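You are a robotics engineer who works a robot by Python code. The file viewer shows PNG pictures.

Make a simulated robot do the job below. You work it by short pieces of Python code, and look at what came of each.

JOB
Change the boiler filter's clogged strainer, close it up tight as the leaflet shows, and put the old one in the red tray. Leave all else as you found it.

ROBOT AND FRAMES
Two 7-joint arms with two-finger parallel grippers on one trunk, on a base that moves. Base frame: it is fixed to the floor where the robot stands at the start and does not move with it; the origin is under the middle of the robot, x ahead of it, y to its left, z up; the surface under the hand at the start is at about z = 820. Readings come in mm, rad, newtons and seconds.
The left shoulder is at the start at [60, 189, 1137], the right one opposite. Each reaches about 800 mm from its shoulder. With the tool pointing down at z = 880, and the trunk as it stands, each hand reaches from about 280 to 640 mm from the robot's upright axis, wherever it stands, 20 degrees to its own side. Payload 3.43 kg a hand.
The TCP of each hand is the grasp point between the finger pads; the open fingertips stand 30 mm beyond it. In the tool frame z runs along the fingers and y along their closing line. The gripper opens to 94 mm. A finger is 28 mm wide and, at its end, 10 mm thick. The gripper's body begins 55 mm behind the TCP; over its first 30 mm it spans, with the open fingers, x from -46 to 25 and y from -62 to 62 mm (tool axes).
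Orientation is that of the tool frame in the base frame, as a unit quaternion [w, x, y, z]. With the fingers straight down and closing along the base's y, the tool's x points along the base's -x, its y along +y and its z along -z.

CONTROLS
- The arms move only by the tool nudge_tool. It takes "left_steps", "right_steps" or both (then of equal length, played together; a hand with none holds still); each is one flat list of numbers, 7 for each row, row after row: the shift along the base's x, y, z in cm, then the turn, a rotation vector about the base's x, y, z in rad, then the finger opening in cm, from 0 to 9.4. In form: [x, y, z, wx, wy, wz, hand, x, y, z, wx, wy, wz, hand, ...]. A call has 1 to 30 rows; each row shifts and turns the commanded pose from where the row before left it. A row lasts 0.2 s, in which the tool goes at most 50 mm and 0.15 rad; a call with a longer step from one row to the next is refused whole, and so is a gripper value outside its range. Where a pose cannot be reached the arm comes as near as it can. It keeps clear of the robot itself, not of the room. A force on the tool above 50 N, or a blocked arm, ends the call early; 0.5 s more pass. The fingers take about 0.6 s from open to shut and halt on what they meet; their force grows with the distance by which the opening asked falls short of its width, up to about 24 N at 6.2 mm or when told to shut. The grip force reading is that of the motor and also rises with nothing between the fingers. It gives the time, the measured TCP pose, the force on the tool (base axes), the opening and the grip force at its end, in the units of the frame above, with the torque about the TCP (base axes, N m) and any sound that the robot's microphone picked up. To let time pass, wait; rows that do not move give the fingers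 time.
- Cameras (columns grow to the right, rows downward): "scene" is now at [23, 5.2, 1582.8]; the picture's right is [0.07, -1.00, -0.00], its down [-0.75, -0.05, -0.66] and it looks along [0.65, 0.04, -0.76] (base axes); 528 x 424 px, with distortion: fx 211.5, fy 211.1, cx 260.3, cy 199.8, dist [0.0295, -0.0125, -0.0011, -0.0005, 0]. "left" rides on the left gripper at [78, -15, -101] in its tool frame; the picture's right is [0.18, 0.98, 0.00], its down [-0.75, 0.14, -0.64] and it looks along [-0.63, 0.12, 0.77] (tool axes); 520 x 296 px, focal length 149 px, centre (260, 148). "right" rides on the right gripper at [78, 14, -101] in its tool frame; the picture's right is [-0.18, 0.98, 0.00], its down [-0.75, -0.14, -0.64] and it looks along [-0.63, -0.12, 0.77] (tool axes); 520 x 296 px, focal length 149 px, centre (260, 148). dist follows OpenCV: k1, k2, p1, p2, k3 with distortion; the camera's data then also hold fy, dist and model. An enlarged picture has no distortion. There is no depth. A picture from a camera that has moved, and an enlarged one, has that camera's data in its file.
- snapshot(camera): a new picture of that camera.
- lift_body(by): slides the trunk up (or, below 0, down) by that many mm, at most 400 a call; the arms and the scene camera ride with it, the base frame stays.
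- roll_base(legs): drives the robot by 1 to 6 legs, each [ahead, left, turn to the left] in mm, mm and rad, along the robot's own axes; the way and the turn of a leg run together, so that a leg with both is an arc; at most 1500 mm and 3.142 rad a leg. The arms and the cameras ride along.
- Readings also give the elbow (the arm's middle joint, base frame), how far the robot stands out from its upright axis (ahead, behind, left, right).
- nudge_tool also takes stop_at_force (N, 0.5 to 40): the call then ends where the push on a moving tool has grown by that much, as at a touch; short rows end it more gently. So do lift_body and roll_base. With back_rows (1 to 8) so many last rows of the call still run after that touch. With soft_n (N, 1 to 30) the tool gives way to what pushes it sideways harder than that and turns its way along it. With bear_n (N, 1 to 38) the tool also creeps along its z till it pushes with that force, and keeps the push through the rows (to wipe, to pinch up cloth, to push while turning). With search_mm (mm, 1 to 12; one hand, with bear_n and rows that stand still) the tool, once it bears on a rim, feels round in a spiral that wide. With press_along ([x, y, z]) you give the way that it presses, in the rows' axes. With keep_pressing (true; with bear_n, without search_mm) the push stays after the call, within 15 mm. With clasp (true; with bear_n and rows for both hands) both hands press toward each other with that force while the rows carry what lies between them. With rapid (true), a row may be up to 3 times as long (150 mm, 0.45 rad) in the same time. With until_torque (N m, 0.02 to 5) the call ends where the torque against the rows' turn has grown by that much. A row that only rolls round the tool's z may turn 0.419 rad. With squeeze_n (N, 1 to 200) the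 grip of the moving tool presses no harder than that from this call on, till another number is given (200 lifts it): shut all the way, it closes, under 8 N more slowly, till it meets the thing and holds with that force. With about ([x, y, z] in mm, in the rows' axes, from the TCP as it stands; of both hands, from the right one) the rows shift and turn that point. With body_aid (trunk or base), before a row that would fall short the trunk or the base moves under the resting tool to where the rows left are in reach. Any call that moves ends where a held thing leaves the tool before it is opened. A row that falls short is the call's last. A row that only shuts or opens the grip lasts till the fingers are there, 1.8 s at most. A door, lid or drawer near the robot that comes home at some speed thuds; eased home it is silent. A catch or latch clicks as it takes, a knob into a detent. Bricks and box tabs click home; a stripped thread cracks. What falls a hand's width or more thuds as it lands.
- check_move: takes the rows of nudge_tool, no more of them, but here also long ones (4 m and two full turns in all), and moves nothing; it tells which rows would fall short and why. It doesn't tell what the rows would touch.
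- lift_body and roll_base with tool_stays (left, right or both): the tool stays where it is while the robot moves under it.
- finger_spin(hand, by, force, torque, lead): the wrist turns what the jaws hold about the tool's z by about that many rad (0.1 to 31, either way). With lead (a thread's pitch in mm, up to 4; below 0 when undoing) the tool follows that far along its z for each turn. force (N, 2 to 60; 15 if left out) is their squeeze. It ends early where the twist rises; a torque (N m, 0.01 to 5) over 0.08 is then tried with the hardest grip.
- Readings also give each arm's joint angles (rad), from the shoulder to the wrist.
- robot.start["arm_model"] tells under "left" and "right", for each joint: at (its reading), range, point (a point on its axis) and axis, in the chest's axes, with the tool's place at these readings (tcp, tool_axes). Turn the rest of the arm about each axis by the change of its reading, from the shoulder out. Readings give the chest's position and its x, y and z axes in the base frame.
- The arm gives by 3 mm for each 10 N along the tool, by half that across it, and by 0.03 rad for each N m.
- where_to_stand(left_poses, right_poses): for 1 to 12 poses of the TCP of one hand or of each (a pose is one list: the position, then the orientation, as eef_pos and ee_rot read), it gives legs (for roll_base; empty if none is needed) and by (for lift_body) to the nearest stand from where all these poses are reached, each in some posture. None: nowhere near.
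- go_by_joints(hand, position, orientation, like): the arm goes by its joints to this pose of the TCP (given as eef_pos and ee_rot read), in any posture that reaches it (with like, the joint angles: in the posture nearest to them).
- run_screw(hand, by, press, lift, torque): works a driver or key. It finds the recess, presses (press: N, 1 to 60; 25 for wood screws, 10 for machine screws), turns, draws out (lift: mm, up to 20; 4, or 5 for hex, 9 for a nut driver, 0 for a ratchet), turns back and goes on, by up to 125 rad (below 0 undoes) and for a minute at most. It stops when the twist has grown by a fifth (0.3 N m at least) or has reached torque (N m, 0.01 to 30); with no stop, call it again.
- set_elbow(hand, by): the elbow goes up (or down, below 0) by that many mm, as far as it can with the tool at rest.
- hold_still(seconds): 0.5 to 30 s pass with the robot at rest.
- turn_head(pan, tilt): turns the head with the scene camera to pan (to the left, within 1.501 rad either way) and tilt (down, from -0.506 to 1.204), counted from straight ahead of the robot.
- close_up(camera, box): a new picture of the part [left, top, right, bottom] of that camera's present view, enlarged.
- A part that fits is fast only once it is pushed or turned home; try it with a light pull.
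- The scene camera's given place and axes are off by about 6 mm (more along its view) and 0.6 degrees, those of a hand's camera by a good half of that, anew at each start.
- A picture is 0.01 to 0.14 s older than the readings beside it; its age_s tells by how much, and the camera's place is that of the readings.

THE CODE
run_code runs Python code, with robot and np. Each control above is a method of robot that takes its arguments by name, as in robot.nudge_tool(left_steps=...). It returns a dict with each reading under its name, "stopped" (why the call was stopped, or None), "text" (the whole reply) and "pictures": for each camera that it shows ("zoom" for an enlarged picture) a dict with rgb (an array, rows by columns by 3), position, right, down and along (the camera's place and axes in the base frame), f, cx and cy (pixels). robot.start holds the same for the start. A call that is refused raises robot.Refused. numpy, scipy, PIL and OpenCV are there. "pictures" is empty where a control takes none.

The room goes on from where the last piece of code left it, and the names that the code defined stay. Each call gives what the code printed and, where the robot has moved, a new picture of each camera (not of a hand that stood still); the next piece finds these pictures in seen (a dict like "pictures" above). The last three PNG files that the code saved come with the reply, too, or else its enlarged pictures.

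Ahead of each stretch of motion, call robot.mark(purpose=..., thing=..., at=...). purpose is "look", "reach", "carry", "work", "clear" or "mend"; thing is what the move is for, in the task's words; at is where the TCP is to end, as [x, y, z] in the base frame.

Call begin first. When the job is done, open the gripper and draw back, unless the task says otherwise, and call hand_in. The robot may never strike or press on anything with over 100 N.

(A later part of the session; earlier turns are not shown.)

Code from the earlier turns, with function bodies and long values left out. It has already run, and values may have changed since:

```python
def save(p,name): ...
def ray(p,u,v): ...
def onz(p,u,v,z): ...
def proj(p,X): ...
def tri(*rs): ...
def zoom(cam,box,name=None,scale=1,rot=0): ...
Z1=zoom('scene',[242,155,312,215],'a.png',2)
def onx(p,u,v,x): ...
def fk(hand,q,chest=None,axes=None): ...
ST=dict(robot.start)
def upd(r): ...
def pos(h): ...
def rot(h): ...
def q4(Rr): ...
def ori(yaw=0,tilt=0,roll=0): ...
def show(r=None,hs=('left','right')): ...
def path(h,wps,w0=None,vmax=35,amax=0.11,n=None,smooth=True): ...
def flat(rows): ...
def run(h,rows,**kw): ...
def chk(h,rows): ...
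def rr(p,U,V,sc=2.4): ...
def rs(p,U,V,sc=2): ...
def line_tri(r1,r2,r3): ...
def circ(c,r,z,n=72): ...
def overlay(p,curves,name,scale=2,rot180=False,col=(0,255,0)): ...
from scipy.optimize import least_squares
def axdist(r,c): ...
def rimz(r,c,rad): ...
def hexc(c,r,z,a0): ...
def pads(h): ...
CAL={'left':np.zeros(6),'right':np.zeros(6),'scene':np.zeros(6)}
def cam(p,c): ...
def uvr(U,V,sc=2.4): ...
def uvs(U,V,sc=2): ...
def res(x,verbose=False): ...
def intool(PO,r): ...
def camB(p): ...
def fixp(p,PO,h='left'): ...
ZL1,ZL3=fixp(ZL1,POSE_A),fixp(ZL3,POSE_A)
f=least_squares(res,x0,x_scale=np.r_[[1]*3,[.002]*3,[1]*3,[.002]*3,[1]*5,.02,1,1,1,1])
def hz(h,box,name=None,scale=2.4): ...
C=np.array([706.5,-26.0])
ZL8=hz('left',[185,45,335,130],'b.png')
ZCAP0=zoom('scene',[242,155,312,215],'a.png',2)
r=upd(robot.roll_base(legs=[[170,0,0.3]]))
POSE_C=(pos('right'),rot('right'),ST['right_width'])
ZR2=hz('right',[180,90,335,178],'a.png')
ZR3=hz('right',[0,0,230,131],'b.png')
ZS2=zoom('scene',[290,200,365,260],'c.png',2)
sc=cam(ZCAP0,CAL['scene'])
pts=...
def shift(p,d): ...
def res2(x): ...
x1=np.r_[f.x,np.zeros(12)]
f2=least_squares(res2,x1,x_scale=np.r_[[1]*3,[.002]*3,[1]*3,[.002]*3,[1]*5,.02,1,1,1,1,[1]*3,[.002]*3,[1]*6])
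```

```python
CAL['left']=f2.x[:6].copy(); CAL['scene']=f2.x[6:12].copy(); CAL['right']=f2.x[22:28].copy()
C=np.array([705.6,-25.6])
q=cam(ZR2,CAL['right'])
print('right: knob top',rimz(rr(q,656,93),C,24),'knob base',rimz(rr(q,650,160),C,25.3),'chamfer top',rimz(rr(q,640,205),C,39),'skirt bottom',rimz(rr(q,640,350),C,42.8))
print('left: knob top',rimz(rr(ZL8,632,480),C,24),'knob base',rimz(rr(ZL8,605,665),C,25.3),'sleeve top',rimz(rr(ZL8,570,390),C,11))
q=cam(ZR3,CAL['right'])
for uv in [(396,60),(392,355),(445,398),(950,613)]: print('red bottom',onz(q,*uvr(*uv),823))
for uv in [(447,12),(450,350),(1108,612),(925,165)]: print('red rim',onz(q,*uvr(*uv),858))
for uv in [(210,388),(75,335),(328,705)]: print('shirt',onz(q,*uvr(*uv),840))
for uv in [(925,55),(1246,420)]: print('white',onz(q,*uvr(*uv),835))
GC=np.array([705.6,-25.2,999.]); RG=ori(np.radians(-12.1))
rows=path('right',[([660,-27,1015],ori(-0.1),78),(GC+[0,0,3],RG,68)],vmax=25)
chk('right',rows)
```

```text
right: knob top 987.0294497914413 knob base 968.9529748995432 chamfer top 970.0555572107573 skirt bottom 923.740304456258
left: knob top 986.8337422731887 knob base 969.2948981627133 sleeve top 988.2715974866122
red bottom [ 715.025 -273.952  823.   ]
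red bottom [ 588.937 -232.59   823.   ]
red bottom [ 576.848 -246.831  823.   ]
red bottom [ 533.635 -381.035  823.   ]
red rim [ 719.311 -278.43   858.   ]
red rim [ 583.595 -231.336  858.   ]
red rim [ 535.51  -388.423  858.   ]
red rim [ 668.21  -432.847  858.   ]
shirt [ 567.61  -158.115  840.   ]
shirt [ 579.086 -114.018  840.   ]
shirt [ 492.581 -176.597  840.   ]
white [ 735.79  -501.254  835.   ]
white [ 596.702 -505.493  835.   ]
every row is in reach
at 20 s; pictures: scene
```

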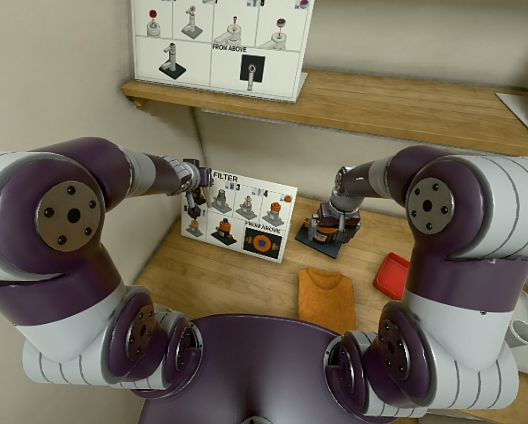

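```python
GC=np.array([705.6,-25.2,1002.])
rows=path('right',[([655,-27,1020],ori(-0.08),78),(GC+[0,0,2],RG,66)],vmax=25)
robot.mark(purpose='reach',thing='cap of the boiler filter',at=GC.tolist())
r=run('right',rows); show(r,['right'])
print(fk('right',ST['right_joint angles'],ST['chest position'],ST['chest axes'])[0])
ZR4=hz('right',[175,45,345,142])
overlay(ZR4,[circ(C,42.8,924),circ(C,39,969.5),circ(C,25.3,969.5),circ(C,24,987),circ(C,12,989)]+pads('right'),'a.png',2.4,True)
zoom('scene',[310,100,440,260],'b.png',2);
```

```text
stopped: None
right pos [ 701.9  -26.3 1006.4] z-axis [-0.    -0.004 -1.   ] y-axis [ 0.213  0.977 -0.004] w 65.4 gf 0.0 F [-0.7, -0.5, 0.1] M [-0.04, 0.02, 0.0] 
   q [0.037, 0.501, 0.271, 1.538, -0.005, 0.833, 0.478] elbow [483.5, -85.3, 1371.7]
chest [168.9, 25.5, 1138.8] base [168.6, 26.4, 0.303] t 23.5
[[ 280.738 -137.513 1039.218]
 [ 280.802 -137.482 1139.219]
 [ 354.562 -117.64  1278.414]
 [ 485.558  -82.557 1367.898]
 [ 569.978  -59.984 1335.092]
 [ 701.115  -24.856 1211.127]
 [ 701.083  -25.144 1141.128]
 [ 700.937  -25.715 1006.129]]
at 24 s; pictures: scene, right, a.png, b.png
```

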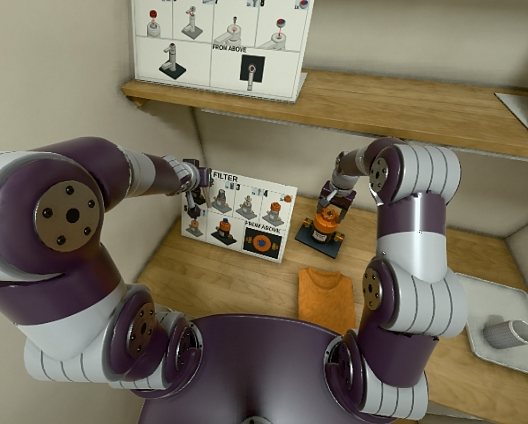

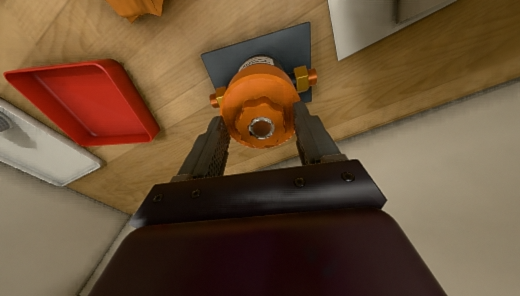

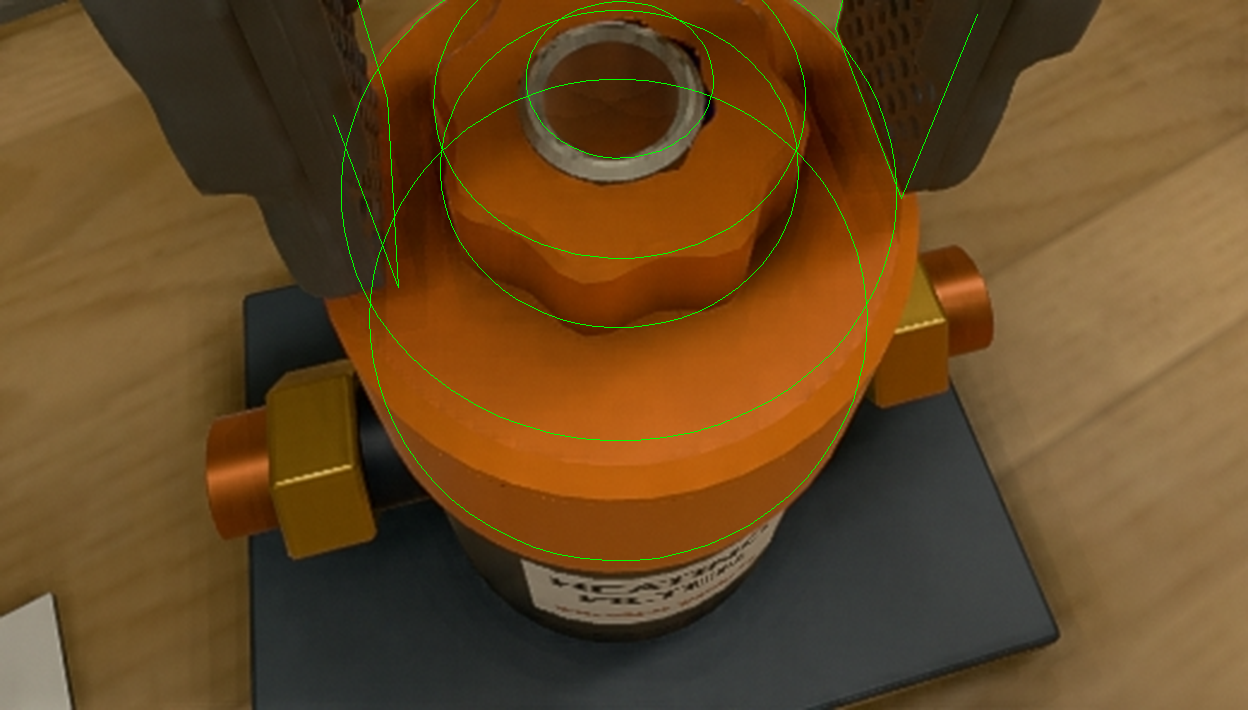

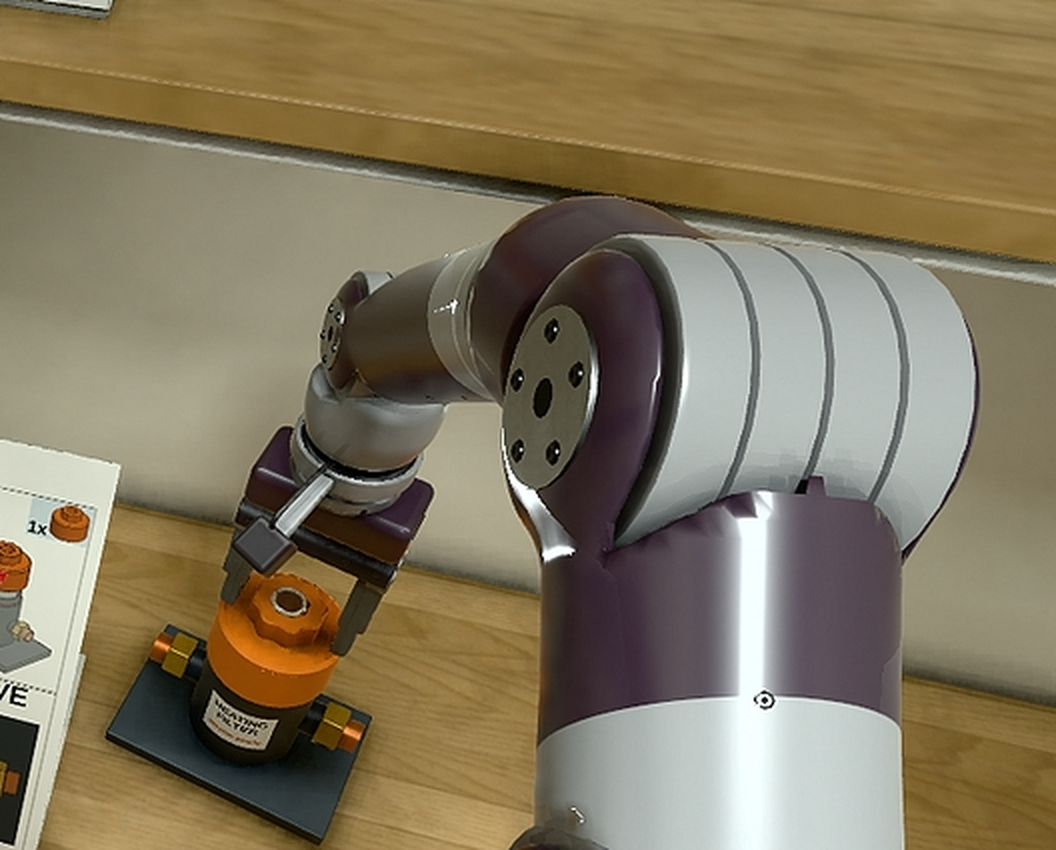

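```python
def shelf_clear(h='right',q=None):
    P,_=fk(h,ST[h+'_joint angles'] if q is None else q,ST['chest position'],ST['chest axes'])
    P2=np.stack([P[:,0]+0.078*P[:,1],P[:,2]],1); out=[]
    for E in [(651.7,1323.5),(680,1323.5),(639,1340.)]:
        a,b=P2[4],P2[5]; s=np.clip((np.array(E)-a)@(b-a)/((b-a)@(b-a)),0,1); out.append((round(float(np.linalg.norm(a+s*(b-a)-E)),1),round(float(s),2)))
    return out
print(shelf_clear())
r=upd(robot.set_elbow(hand='right',by=-25)); show(r,['right']); print(shelf_clear())
ZR5=hz('right',[160,50,360,164],'a.png')
ZS3=zoom('scene',[440,260,528,380],'b.png',2)
```

```text
[(50.2, 0.39), (69.4, 0.5), (53.7, 0.28)]
stopped: None
right pos [ 701.8  -26.4 1006.4] z-axis [-0.003 -0.006 -1.   ] y-axis [ 0.213  0.977 -0.006] w 65.4 gf 0.1 F [0.4, -0.4, 0.2] M [-0.01, 0.0, 0.02] 
   q [0.037, 0.311, 0.668, 1.244, -0.005, 0.92, 0.476] elbow [473.3, -85.9, 1347.3]
chest [168.7, 25.3, 1136.4] base [168.6, 26.4, 0.303] t 24.4
[(59.6, 0.41), (76.9, 0.54), (64.9, 0.3)]
at 24 s; pictures: scene, a.png, b.png
```

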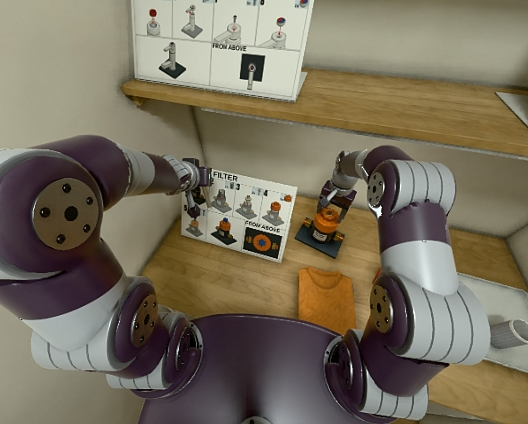

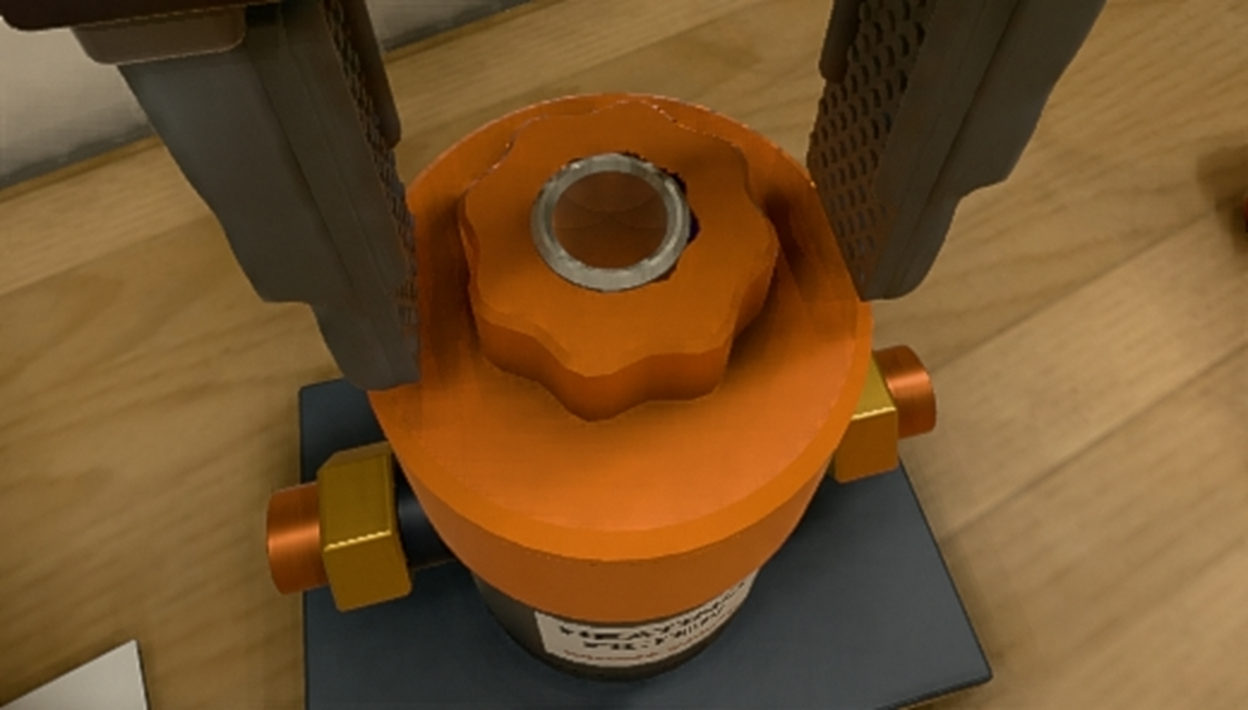

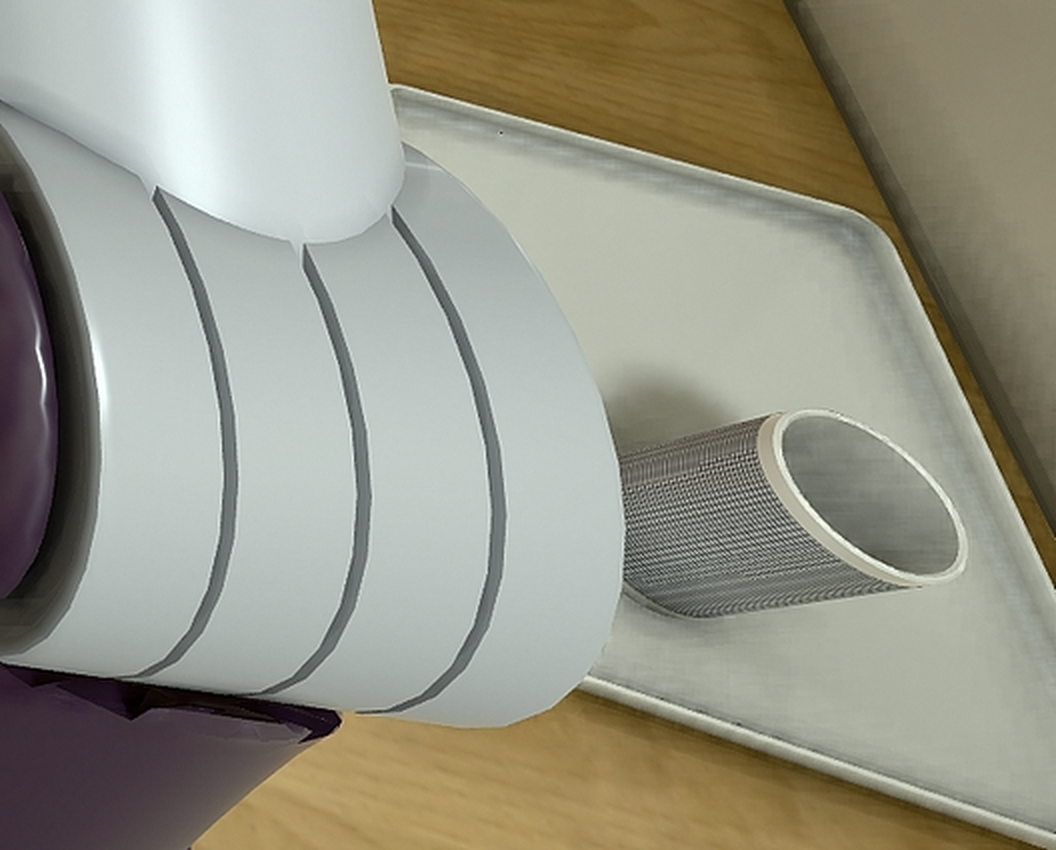

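```python
def fitcirc(p,pts,z0,r=None,c0=None,f_=uvr,fixz=False):
    def rs_(x):
        z=z0 if fixz else x[2]; rad=x[2] if fixz else r
        return [np.linalg.norm(onz(p,*f_(*uv),z)[:2]-x[:2])-rad for uv in pts]
    c0=np.mean([onz(p,*f_(*uv),z0)[:2] for uv in pts],0)
    g=least_squares(rs_,[c0[0],c0[1],20 if fixz else z0]); return g.x,np.abs(g.fun).max()
outer=[(620,93),(500,122),(430,170),(740,122),(800,172),(872,320),(840,432),(760,515),(620,561),(520,545),(440,495),(378,412)]
print('cap shoulder',fitcirc(ZR5,outer,966,r=42.8),fitcirc(ZR5,outer,966,fixz=True))
lobes=[(635,98),(735,145),(779,245),(728,342),(588,376),(472,310),(462,200),(530,117)]
print('lobes',fitcirc(ZR5,lobes,986,fixz=True))
print('sleeve',fitcirc(ZR5,[(531,222),(690,220),(612,153),(610,292),(555,272),(668,272)],988.5,fixz=True))
print('skirt',fitcirc(ZR5,[(620,622),(700,607),(540,610),(770,560),(480,572),(810,500)],924,fixz=True))
print(pos('right'))
cc=fitcirc(ZR5,lobes,986,fixz=True)[0]
print([round(np.degrees(np.arctan2(*(onz(ZR5,*uvr(*uv),986)[:2]-cc[:2])[::-1]))%45,1) for uv in lobes])
```

```text
cap shoulder (array([704.988, -24.48 , 964.648]), np.float64(0.8209528730612661)) (array([704.304, -24.195,  42.388]), np.float64(0.8091871424527994))
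lobes (array([704.245, -24.187,  24.79 ]), np.float64(0.6069024025535725))
sleeve (array([703.684, -23.177,  12.075]), np.float64(0.2583035775683111))
skirt (array([703.765, -24.54 ,  42.041]), np.float64(0.20758180102386348))
[ 701.8  -26.4 1006.4]
[np.float64(14.8), np.float64(14.6), np.float64(13.0), np.float64(15.8), np.float64(13.5), np.float64(12.8), np.float64(12.3), np.float64(11.8)]
at 24 s; pictures: none, as the robot has not moved
```

```python
dR=(ori(np.radians(-10.5))*rot('right').inv()).as_rotvec(); print(dR)
r=run('right',[[0.12,0.11,-0.25]+list(dR/2)+[6.2],[0.12,0.11,-0.25]+list(dR/2)+[5.8],[0,0,0,0,0,0,0]]); show(r,['right']); print(shelf_clear())
r=upd(robot.hold_still(seconds=0.5)); print(ST['right_ft_force'],ST['right_moment'])
ZR6=hz('right',[160,50,360,164],'a.png')
zoom('scene',[295,175,365,245],'b.png',2);
```

```text
[ 0.006 -0.003  0.031]
stopped: None
right pos [ 704.8  -25.1 1001.4] z-axis [ 0.002  0.002 -1.   ] y-axis [0.181 0.983 0.002] w 49.5 gf 24.1 F [-0.4, -3.2, -0.9] M [-0.03, 0.0, 0.0] 
   q [0.037, 0.325, 0.667, 1.239, 0.0, 0.908, 0.443] elbow [476.7, -88.5, 1348.2]
chest [168.9, 24.8, 1136.5] base [168.6, 26.4, 0.303] t 26.1
[(61.1, 0.39), (78.7, 0.51), (66.2, 0.28)]
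[0.5, -3.3, -0.1] [0.0, -0.03, -0.03]
at 27 s; pictures: scene, right, a.png, b.png
```

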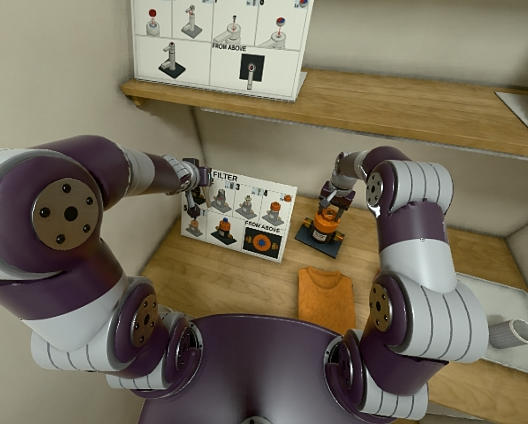

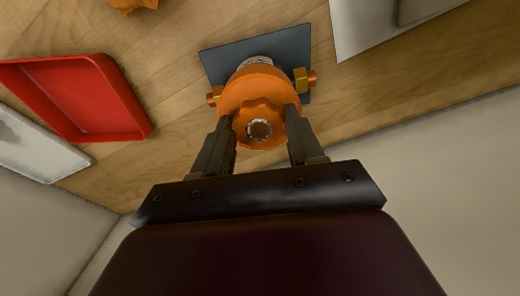

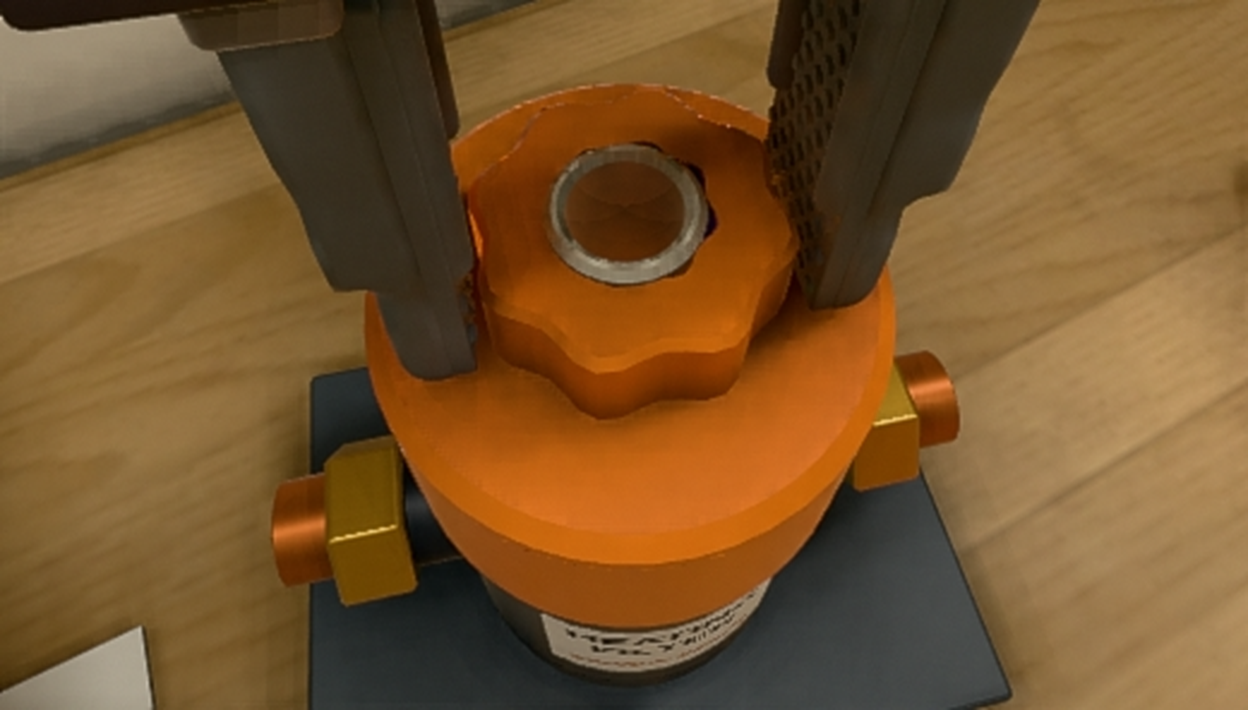

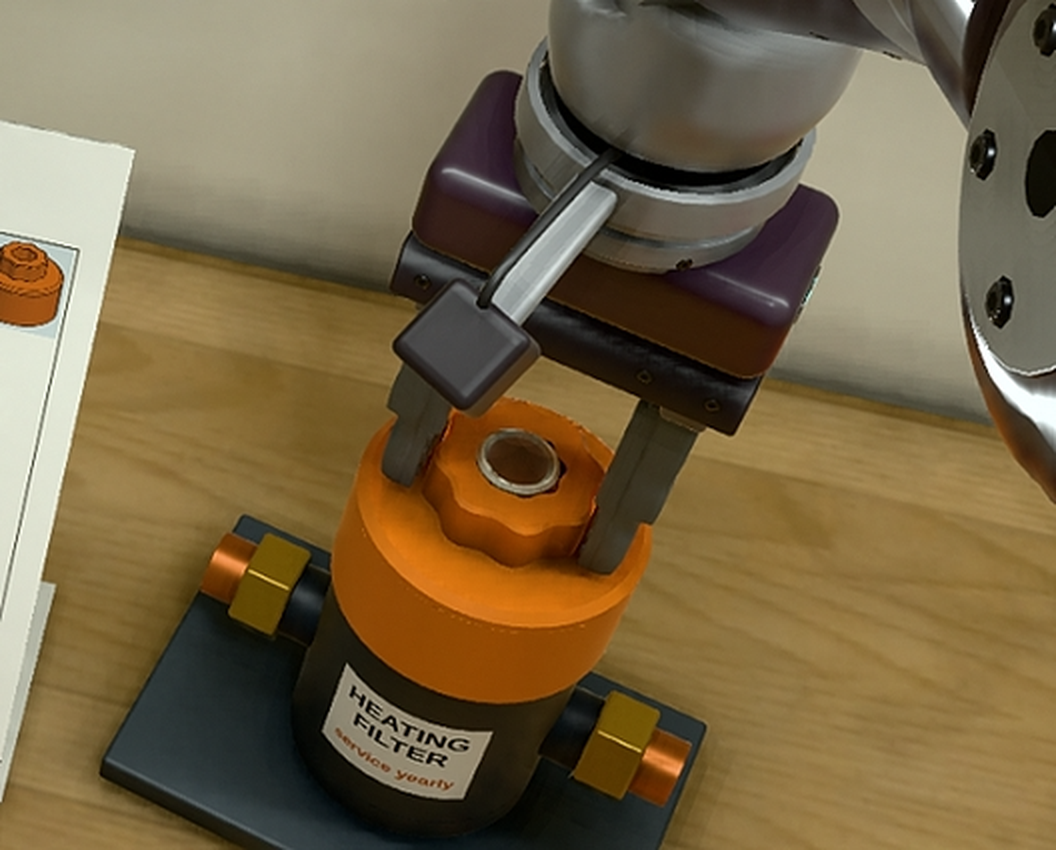

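```python
CAP_G=(pos('right'),rot('right'))
robot.mark(purpose='work',thing='cap of the boiler filter',at=pos('right').tolist())
r=run('right',[[0,-0.05,0,0,0,0.08,0],[0,0,0.005,0,0,0.12,0],[0,0,0.005,0,0,0.15,0],[0,0,0.005,0,0,0.15,0]],until_torque=1.5); show(r,['right']); print(r['text'][:200]); print(r['text'][-200:])
ZR7=hz('right',[160,50,360,164],'a.png')
zoom('scene',[295,175,365,245],'b.png',2);
```

```text
stopped: None
right pos [ 704.8  -25.2 1001.7] z-axis [-0.     0.002 -1.   ] y-axis [-0.316  0.949  0.002] w 49.5 gf 23.9 F [-0.7, -0.3, -0.2] M [0.01, -0.04, -0.07] 
   q [0.038, 0.328, 0.661, 1.243, 0.002, 0.908, -0.061] elbow [476.7, -88.5, 1348.2]
chest [168.7, 25.3, 1136.5] base [168.5, 26.5, 0.303] t 27.8
time_s: 27.8
left_eef_pos: [554.4, 369.0, 1150.0]
left_ee_rot: [0.384, -0.169, 0.905, 0.069]
left_ft_force: [0.5, -1.0, -2.3]
left_moment: [-0.01, 0.02, 0.02]
left_width: 30.7
left_grasp_force: 24.2
l
stands out: [546.0, 261.0, 263.0, 257.0]
chest position: [168.7, 25.3, 1136.5]
chest axes: [[0.9557, 0.2943, -0.0015], [-0.2943, 0.9557, -0.0001], [0.0014, 0.0005, 1.0]]
head pan, tilt: [0.066, 0.855]
at 28 s; pictures: scene, right, a.png, b.png
```

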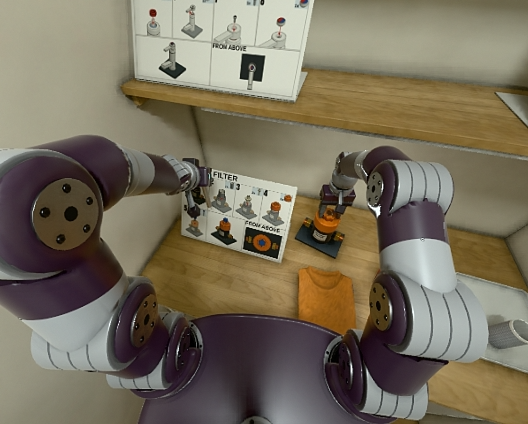

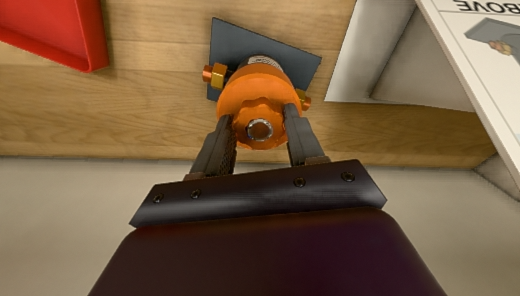

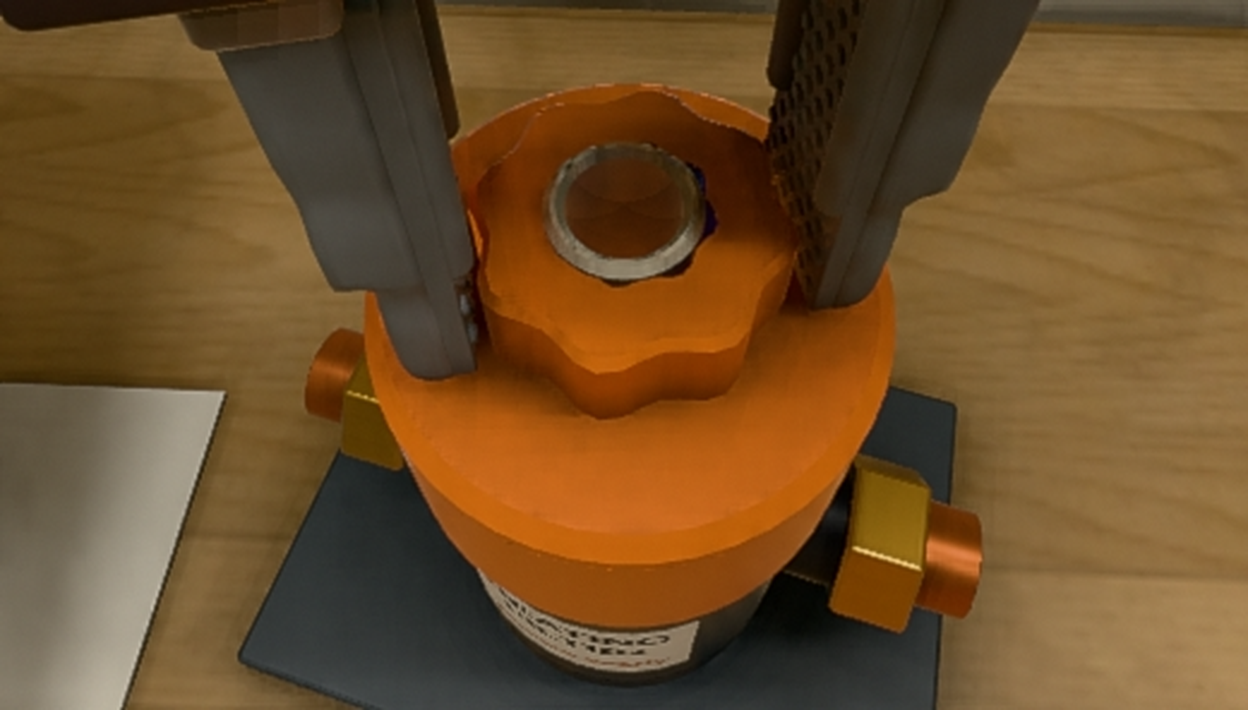

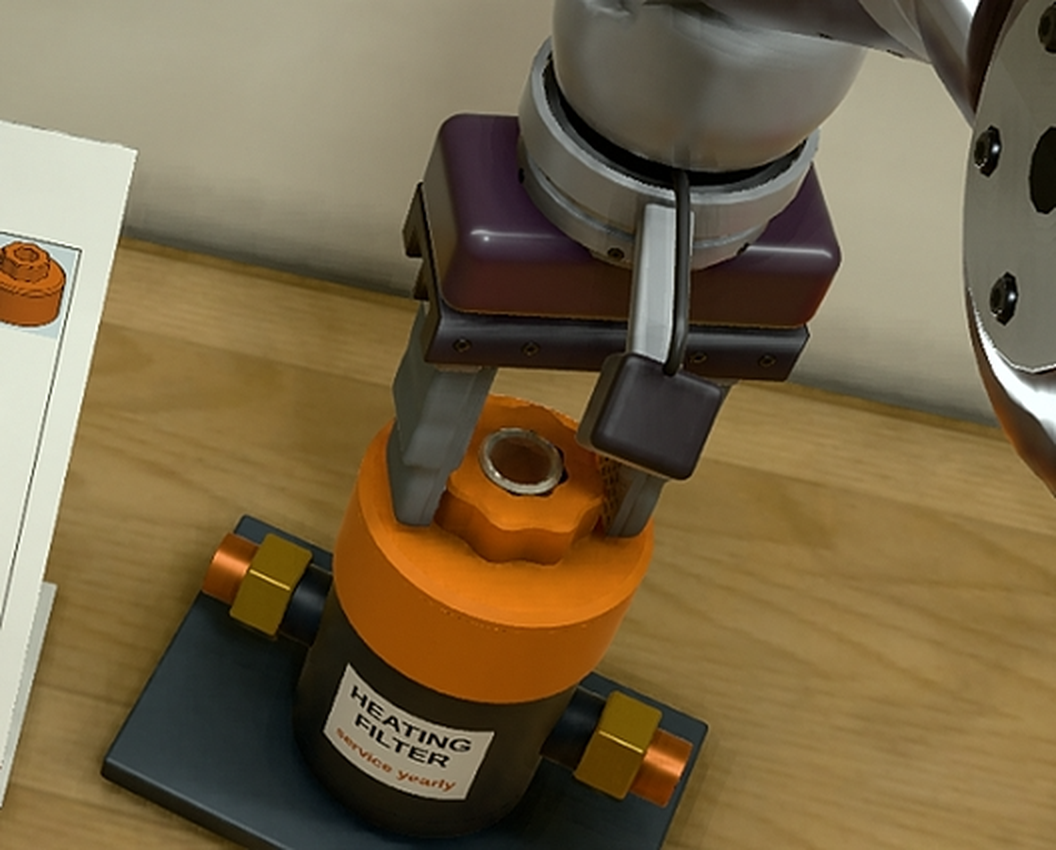

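```python
def roll_rows(a,w,step=0.36):
    n=int(np.ceil(abs(a)/step)); return [[0,0,0,0,0,a/n,w]]*n
r=run('right',roll_rows(np.pi-0.5,0)+[[0,0,0,0,0,0,0]]*2,until_torque=1.0); show(r,['right'])
ZR8=hz('right',[160,50,360,164],'a.png')
zoom('scene',[295,175,365,245],'b.png',2);
```

```text
stopped: None
right pos [ 705.8  -24.6 1001.7] z-axis [-0.002  0.    -1.   ] y-axis [-0.173 -0.985  0.   ] w 49.5 gf 24.0 F [2.5, 0.8, 5.7] M [0.0, 0.05, -0.06] 
   q [0.038, 0.367, 0.576, 1.304, 0.0, 0.895, -2.709] elbow [479.0, -85.9, 1351.5]
chest [168.9, 25.5, 1136.6] base [168.6, 26.4, 0.303] t 29.9
at 30 s; pictures: scene, right, a.png, b.png
```

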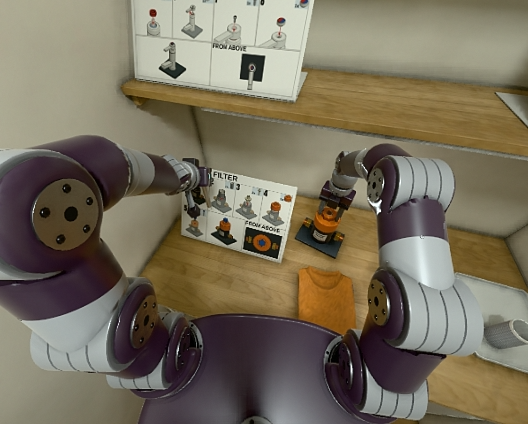

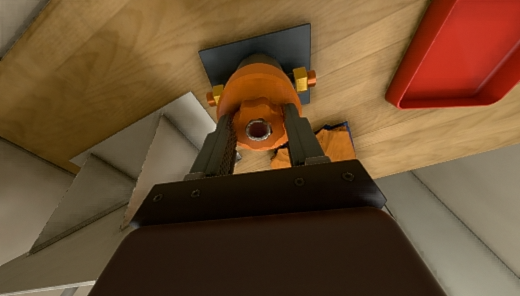

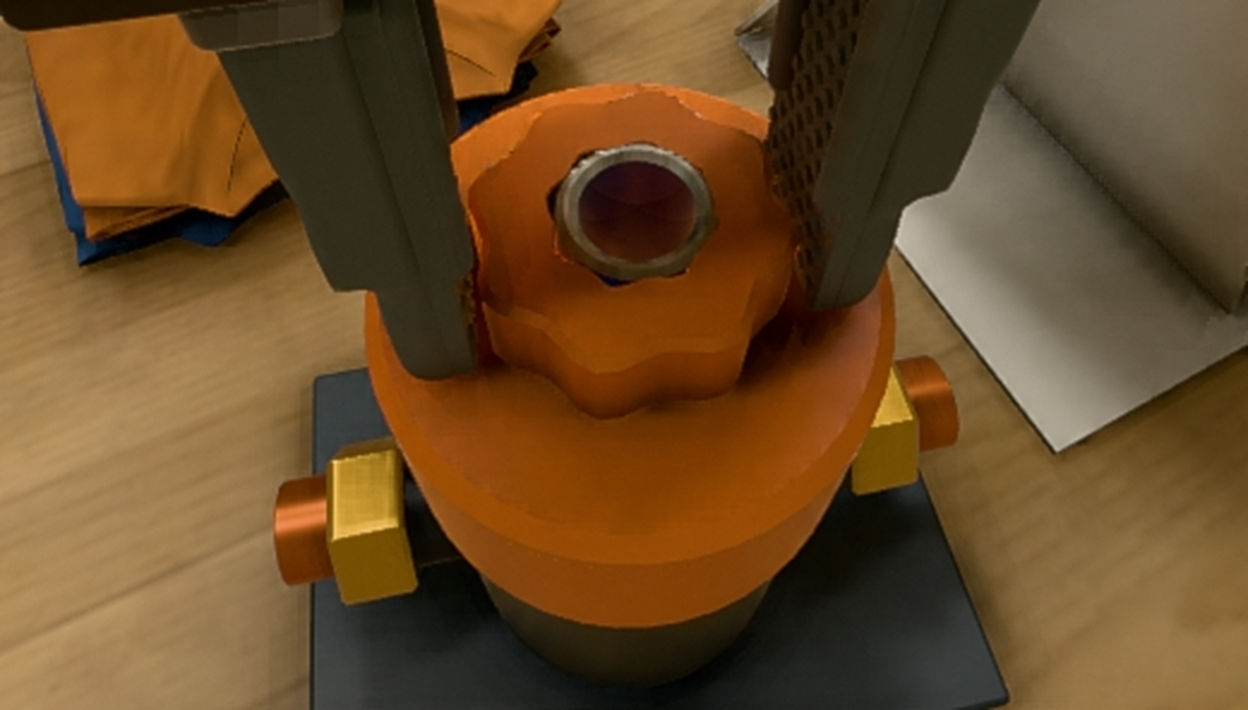

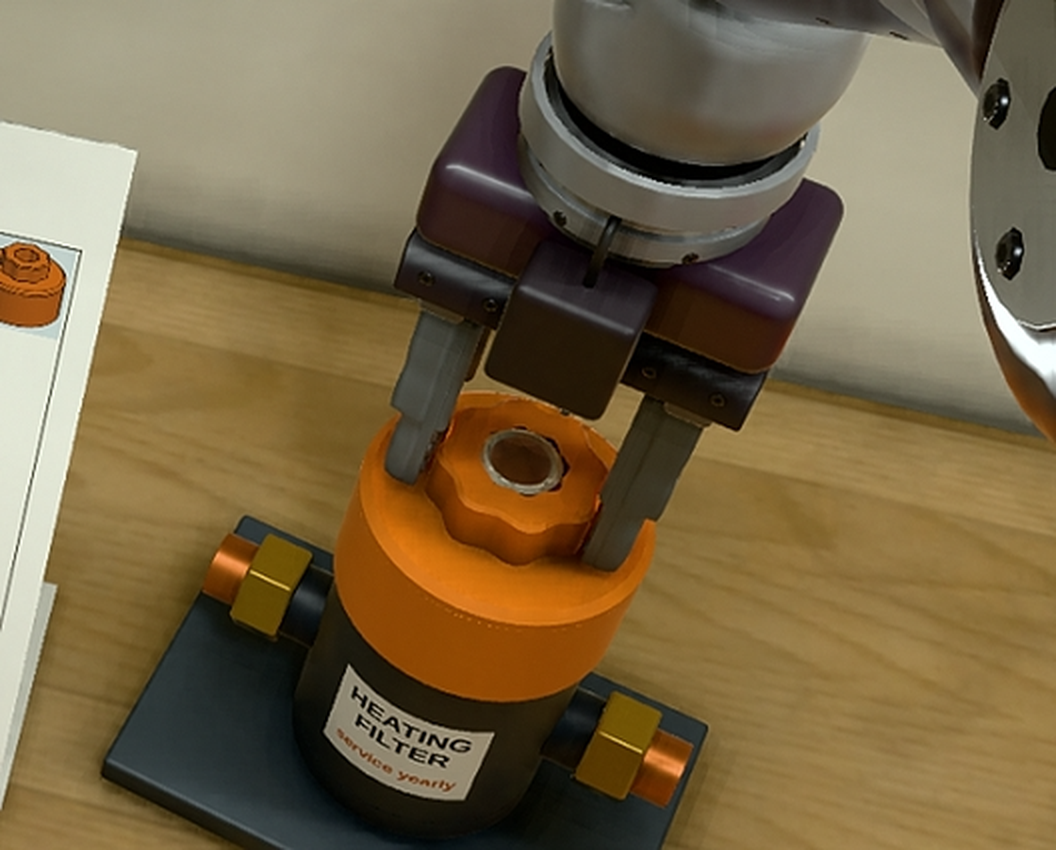

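```python
def undo_stroke(dz_first,dxy=(0,0)):
    rows=[[dxy[0],dxy[1],dz_first,0,0,0,5.9],[0,0,0,0,0,0,5.9]]+roll_rows(-np.pi,5.9,0.4)+[[0,0,0,0,0,0,0]]
    r=run('right',rows)
    print('regrip',ST['right_width'],ST['right_ft_force'],pos('right'),r['stopped'])
    if not 47<ST['right_width']<52 or r['stopped']: return r
    rows=[[0,0,0.15,0,0,0,0]]+roll_rows(np.pi/2,0,0.4)+[[0,0,0.15,0,0,0.14,0]]+roll_rows(np.pi/2-0.14,0,0.4)+[[0,0,0,0,0,0,0]]*2
    r=run('right',rows,until_torque=1.0); show(r,['right']); print(shelf_clear(), [l for l in r['text'].split('\n') if 'sound' in l or 'heard' in l])
    return r
r=undo_stroke(0.17,(0.02,0))
hz('right',[160,50,360,164],'a.png')
zoom('scene',[295,175,365,245],'b.png',2);
```

```text
regrip 49.5 [-0.7, -1.4, 0.0] [ 705.3  -24.7 1001.9] None
stopped: None
right pos [ 704.8  -25.8 1004.7] z-axis [-0.003 -0.006 -1.   ] y-axis [-0.177 -0.984  0.006] w 49.5 gf 23.9 F [-1.7, -1.8, -3.1] M [0.04, -0.08, 0.03] 
   q [0.037, 0.384, 0.534, 1.332, -0.005, 0.894, -2.698] elbow [476.9, -84.0, 1354.0]
chest [169.0, 25.3, 1136.6] base [168.5, 26.4, 0.303] t 35.8
[(55.3, 0.39), (73.3, 0.51), (60.0, 0.28)] []
at 36 s; pictures: scene, a.png, b.png
```

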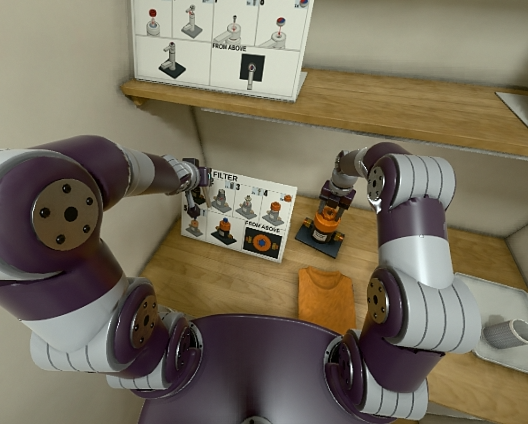

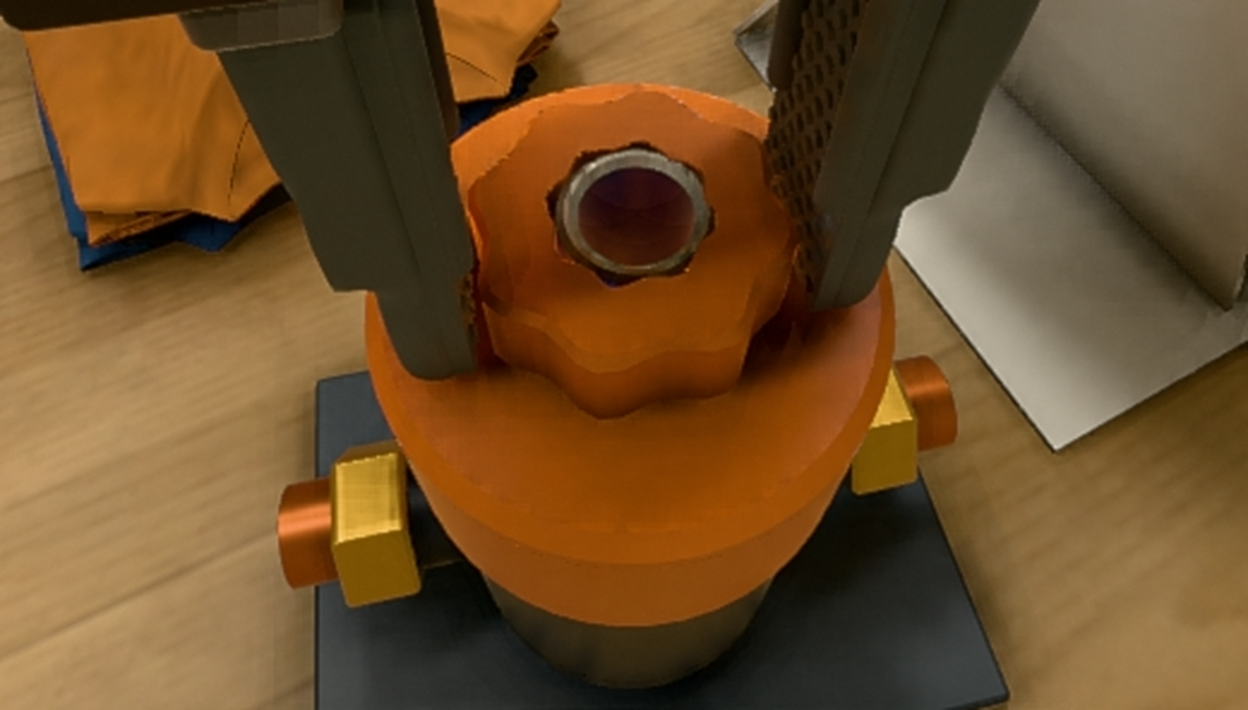

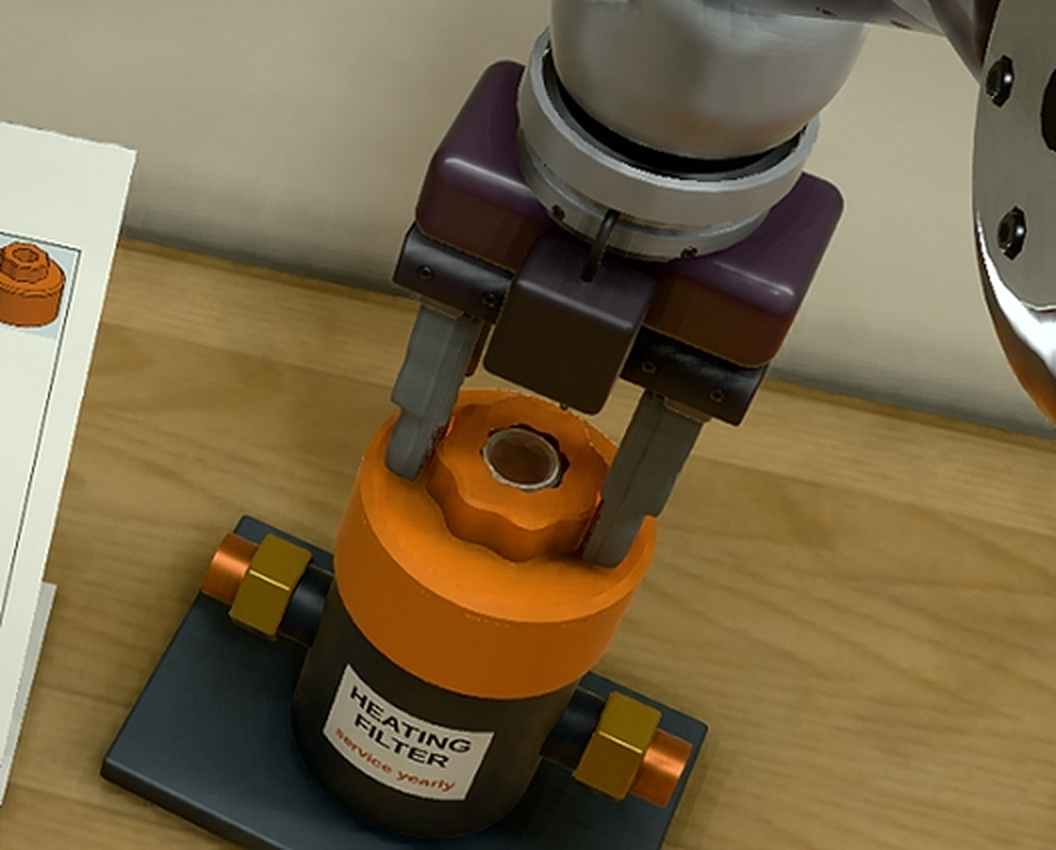

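```python
def undo_stroke(dz_first,dxy=(0,0)):
    rows=[[dxy[0],dxy[1],dz_first,0,0,0,5.9],[0,0,0,0,0,0,5.9]]+roll_rows(-np.pi,5.9,0.4)+[[0,0,0,0,0,0,0]]
    r=run('right',rows)
    print('regrip',ST['right_width'],ST['right_ft_force'],pos('right'),r['stopped'])
    if not 47<ST['right_width']<52 or r['stopped']: return r
    rows=[[0,0,0.175,0,0,0,0]]+roll_rows(np.pi/2,0,0.4)+[[0,0,0.175,0,0,0.14,0]]+roll_rows(np.pi/2-0.14,0,0.4)+[[0,0,0,0,0,0,0]]*2
    r=run('right',rows,until_torque=1.0); show(r,['right']); print(shelf_clear(), [k for k in r if k not in robot.start])
    return r
r=undo_stroke(-0.1,(0,-0.02))
hz('right',[160,50,360,164],'a.png')
zoom('scene',[295,175,365,245],'b.png',2);
```

```text
regrip 49.5 [-0.6, -0.5, 0.1] [ 704.4  -25.9 1004.7] None
stopped: None
right pos [ 706.2  -23.8 1006.3] z-axis [-0.006 -0.001 -1.   ] y-axis [-0.179 -0.984  0.003] w 49.5 gf 23.5 F [-1.5, -0.1, -6.2] M [0.03, -0.08, -0.01] 
   q [0.038, 0.396, 0.503, 1.353, 0.002, 0.894, -2.7] elbow [478.6, -88.9, 1357.1]
chest [169.2, 25.3, 1136.6] base [168.5, 26.4, 0.303] t 41.6
[(53.7, 0.39), (71.7, 0.51), (58.3, 0.28)] ['left_mean force', 'right_mean force', "right joints allow a turn about the tool's z of"]
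at 42 s; pictures: scene, a.png, b.png
```

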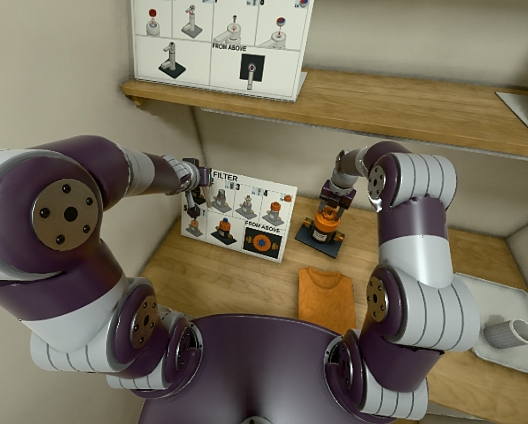

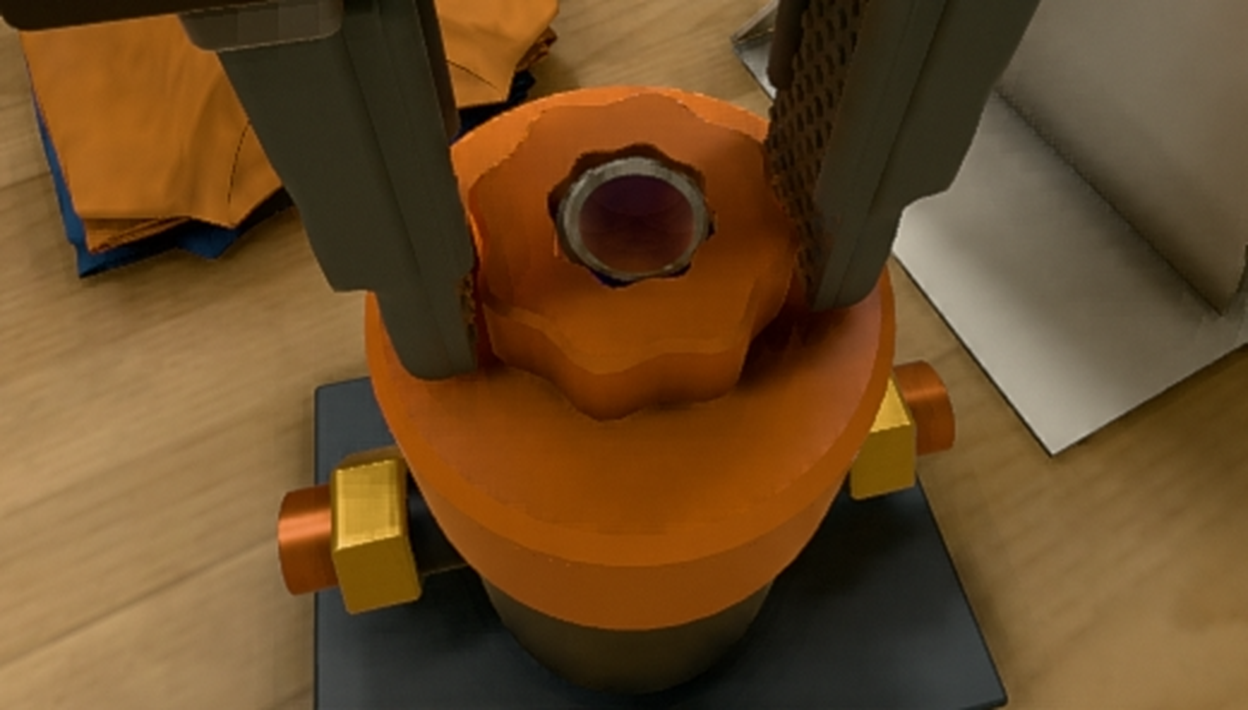

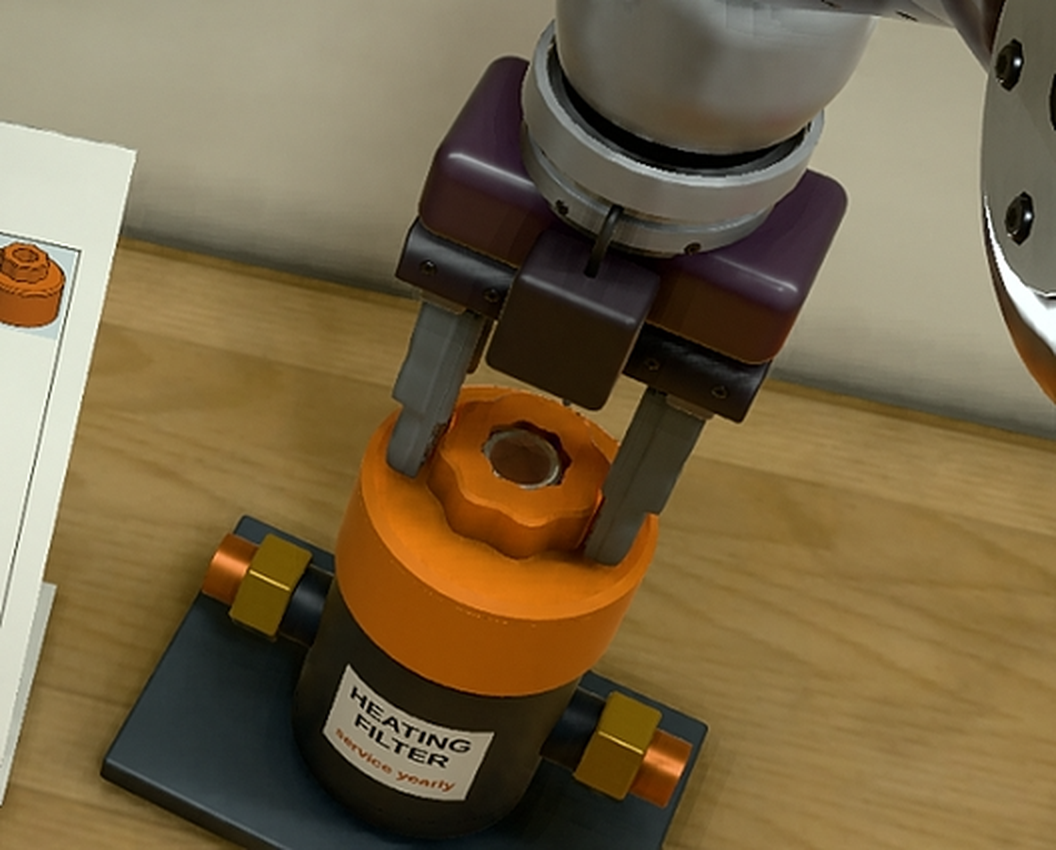

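```python
print(r['right_mean force'])
r=undo_stroke(-0.19,(-0.02,0))
print(r['right_mean force'])
hz('right',[160,50,360,164],'a.png')
zoom('scene',[295,175,365,245],'b.png',2);
```

```text
[-2.16, 0.28, -6.04]
regrip 49.5 [-1.0, 0.1, -0.3] [ 706.2  -23.9 1006.7] None
stopped: None
right pos [ 706.6  -25.2 1008.4] z-axis [-0.006 -0.001 -1.   ] y-axis [-0.177 -0.984  0.003] w 49.5 gf 23.6 F [-1.6, 0.3, -6.0] M [-0.02, -0.05, 0.05] 
   q [0.037, 0.374, 0.541, 1.325, 0.0, 0.906, -2.702] elbow [478.6, -85.5, 1352.7]
chest [169.2, 25.3, 1136.4] base [168.5, 26.4, 0.303] t 47.4
[(54.1, 0.4), (71.8, 0.52), (59.0, 0.29)] ['left_mean force', 'right_mean force', "right joints allow a turn about the tool's z of"]
[-0.9, 0.03, -5.99]
at 47 s; pictures: scene, a.png, b.png
```

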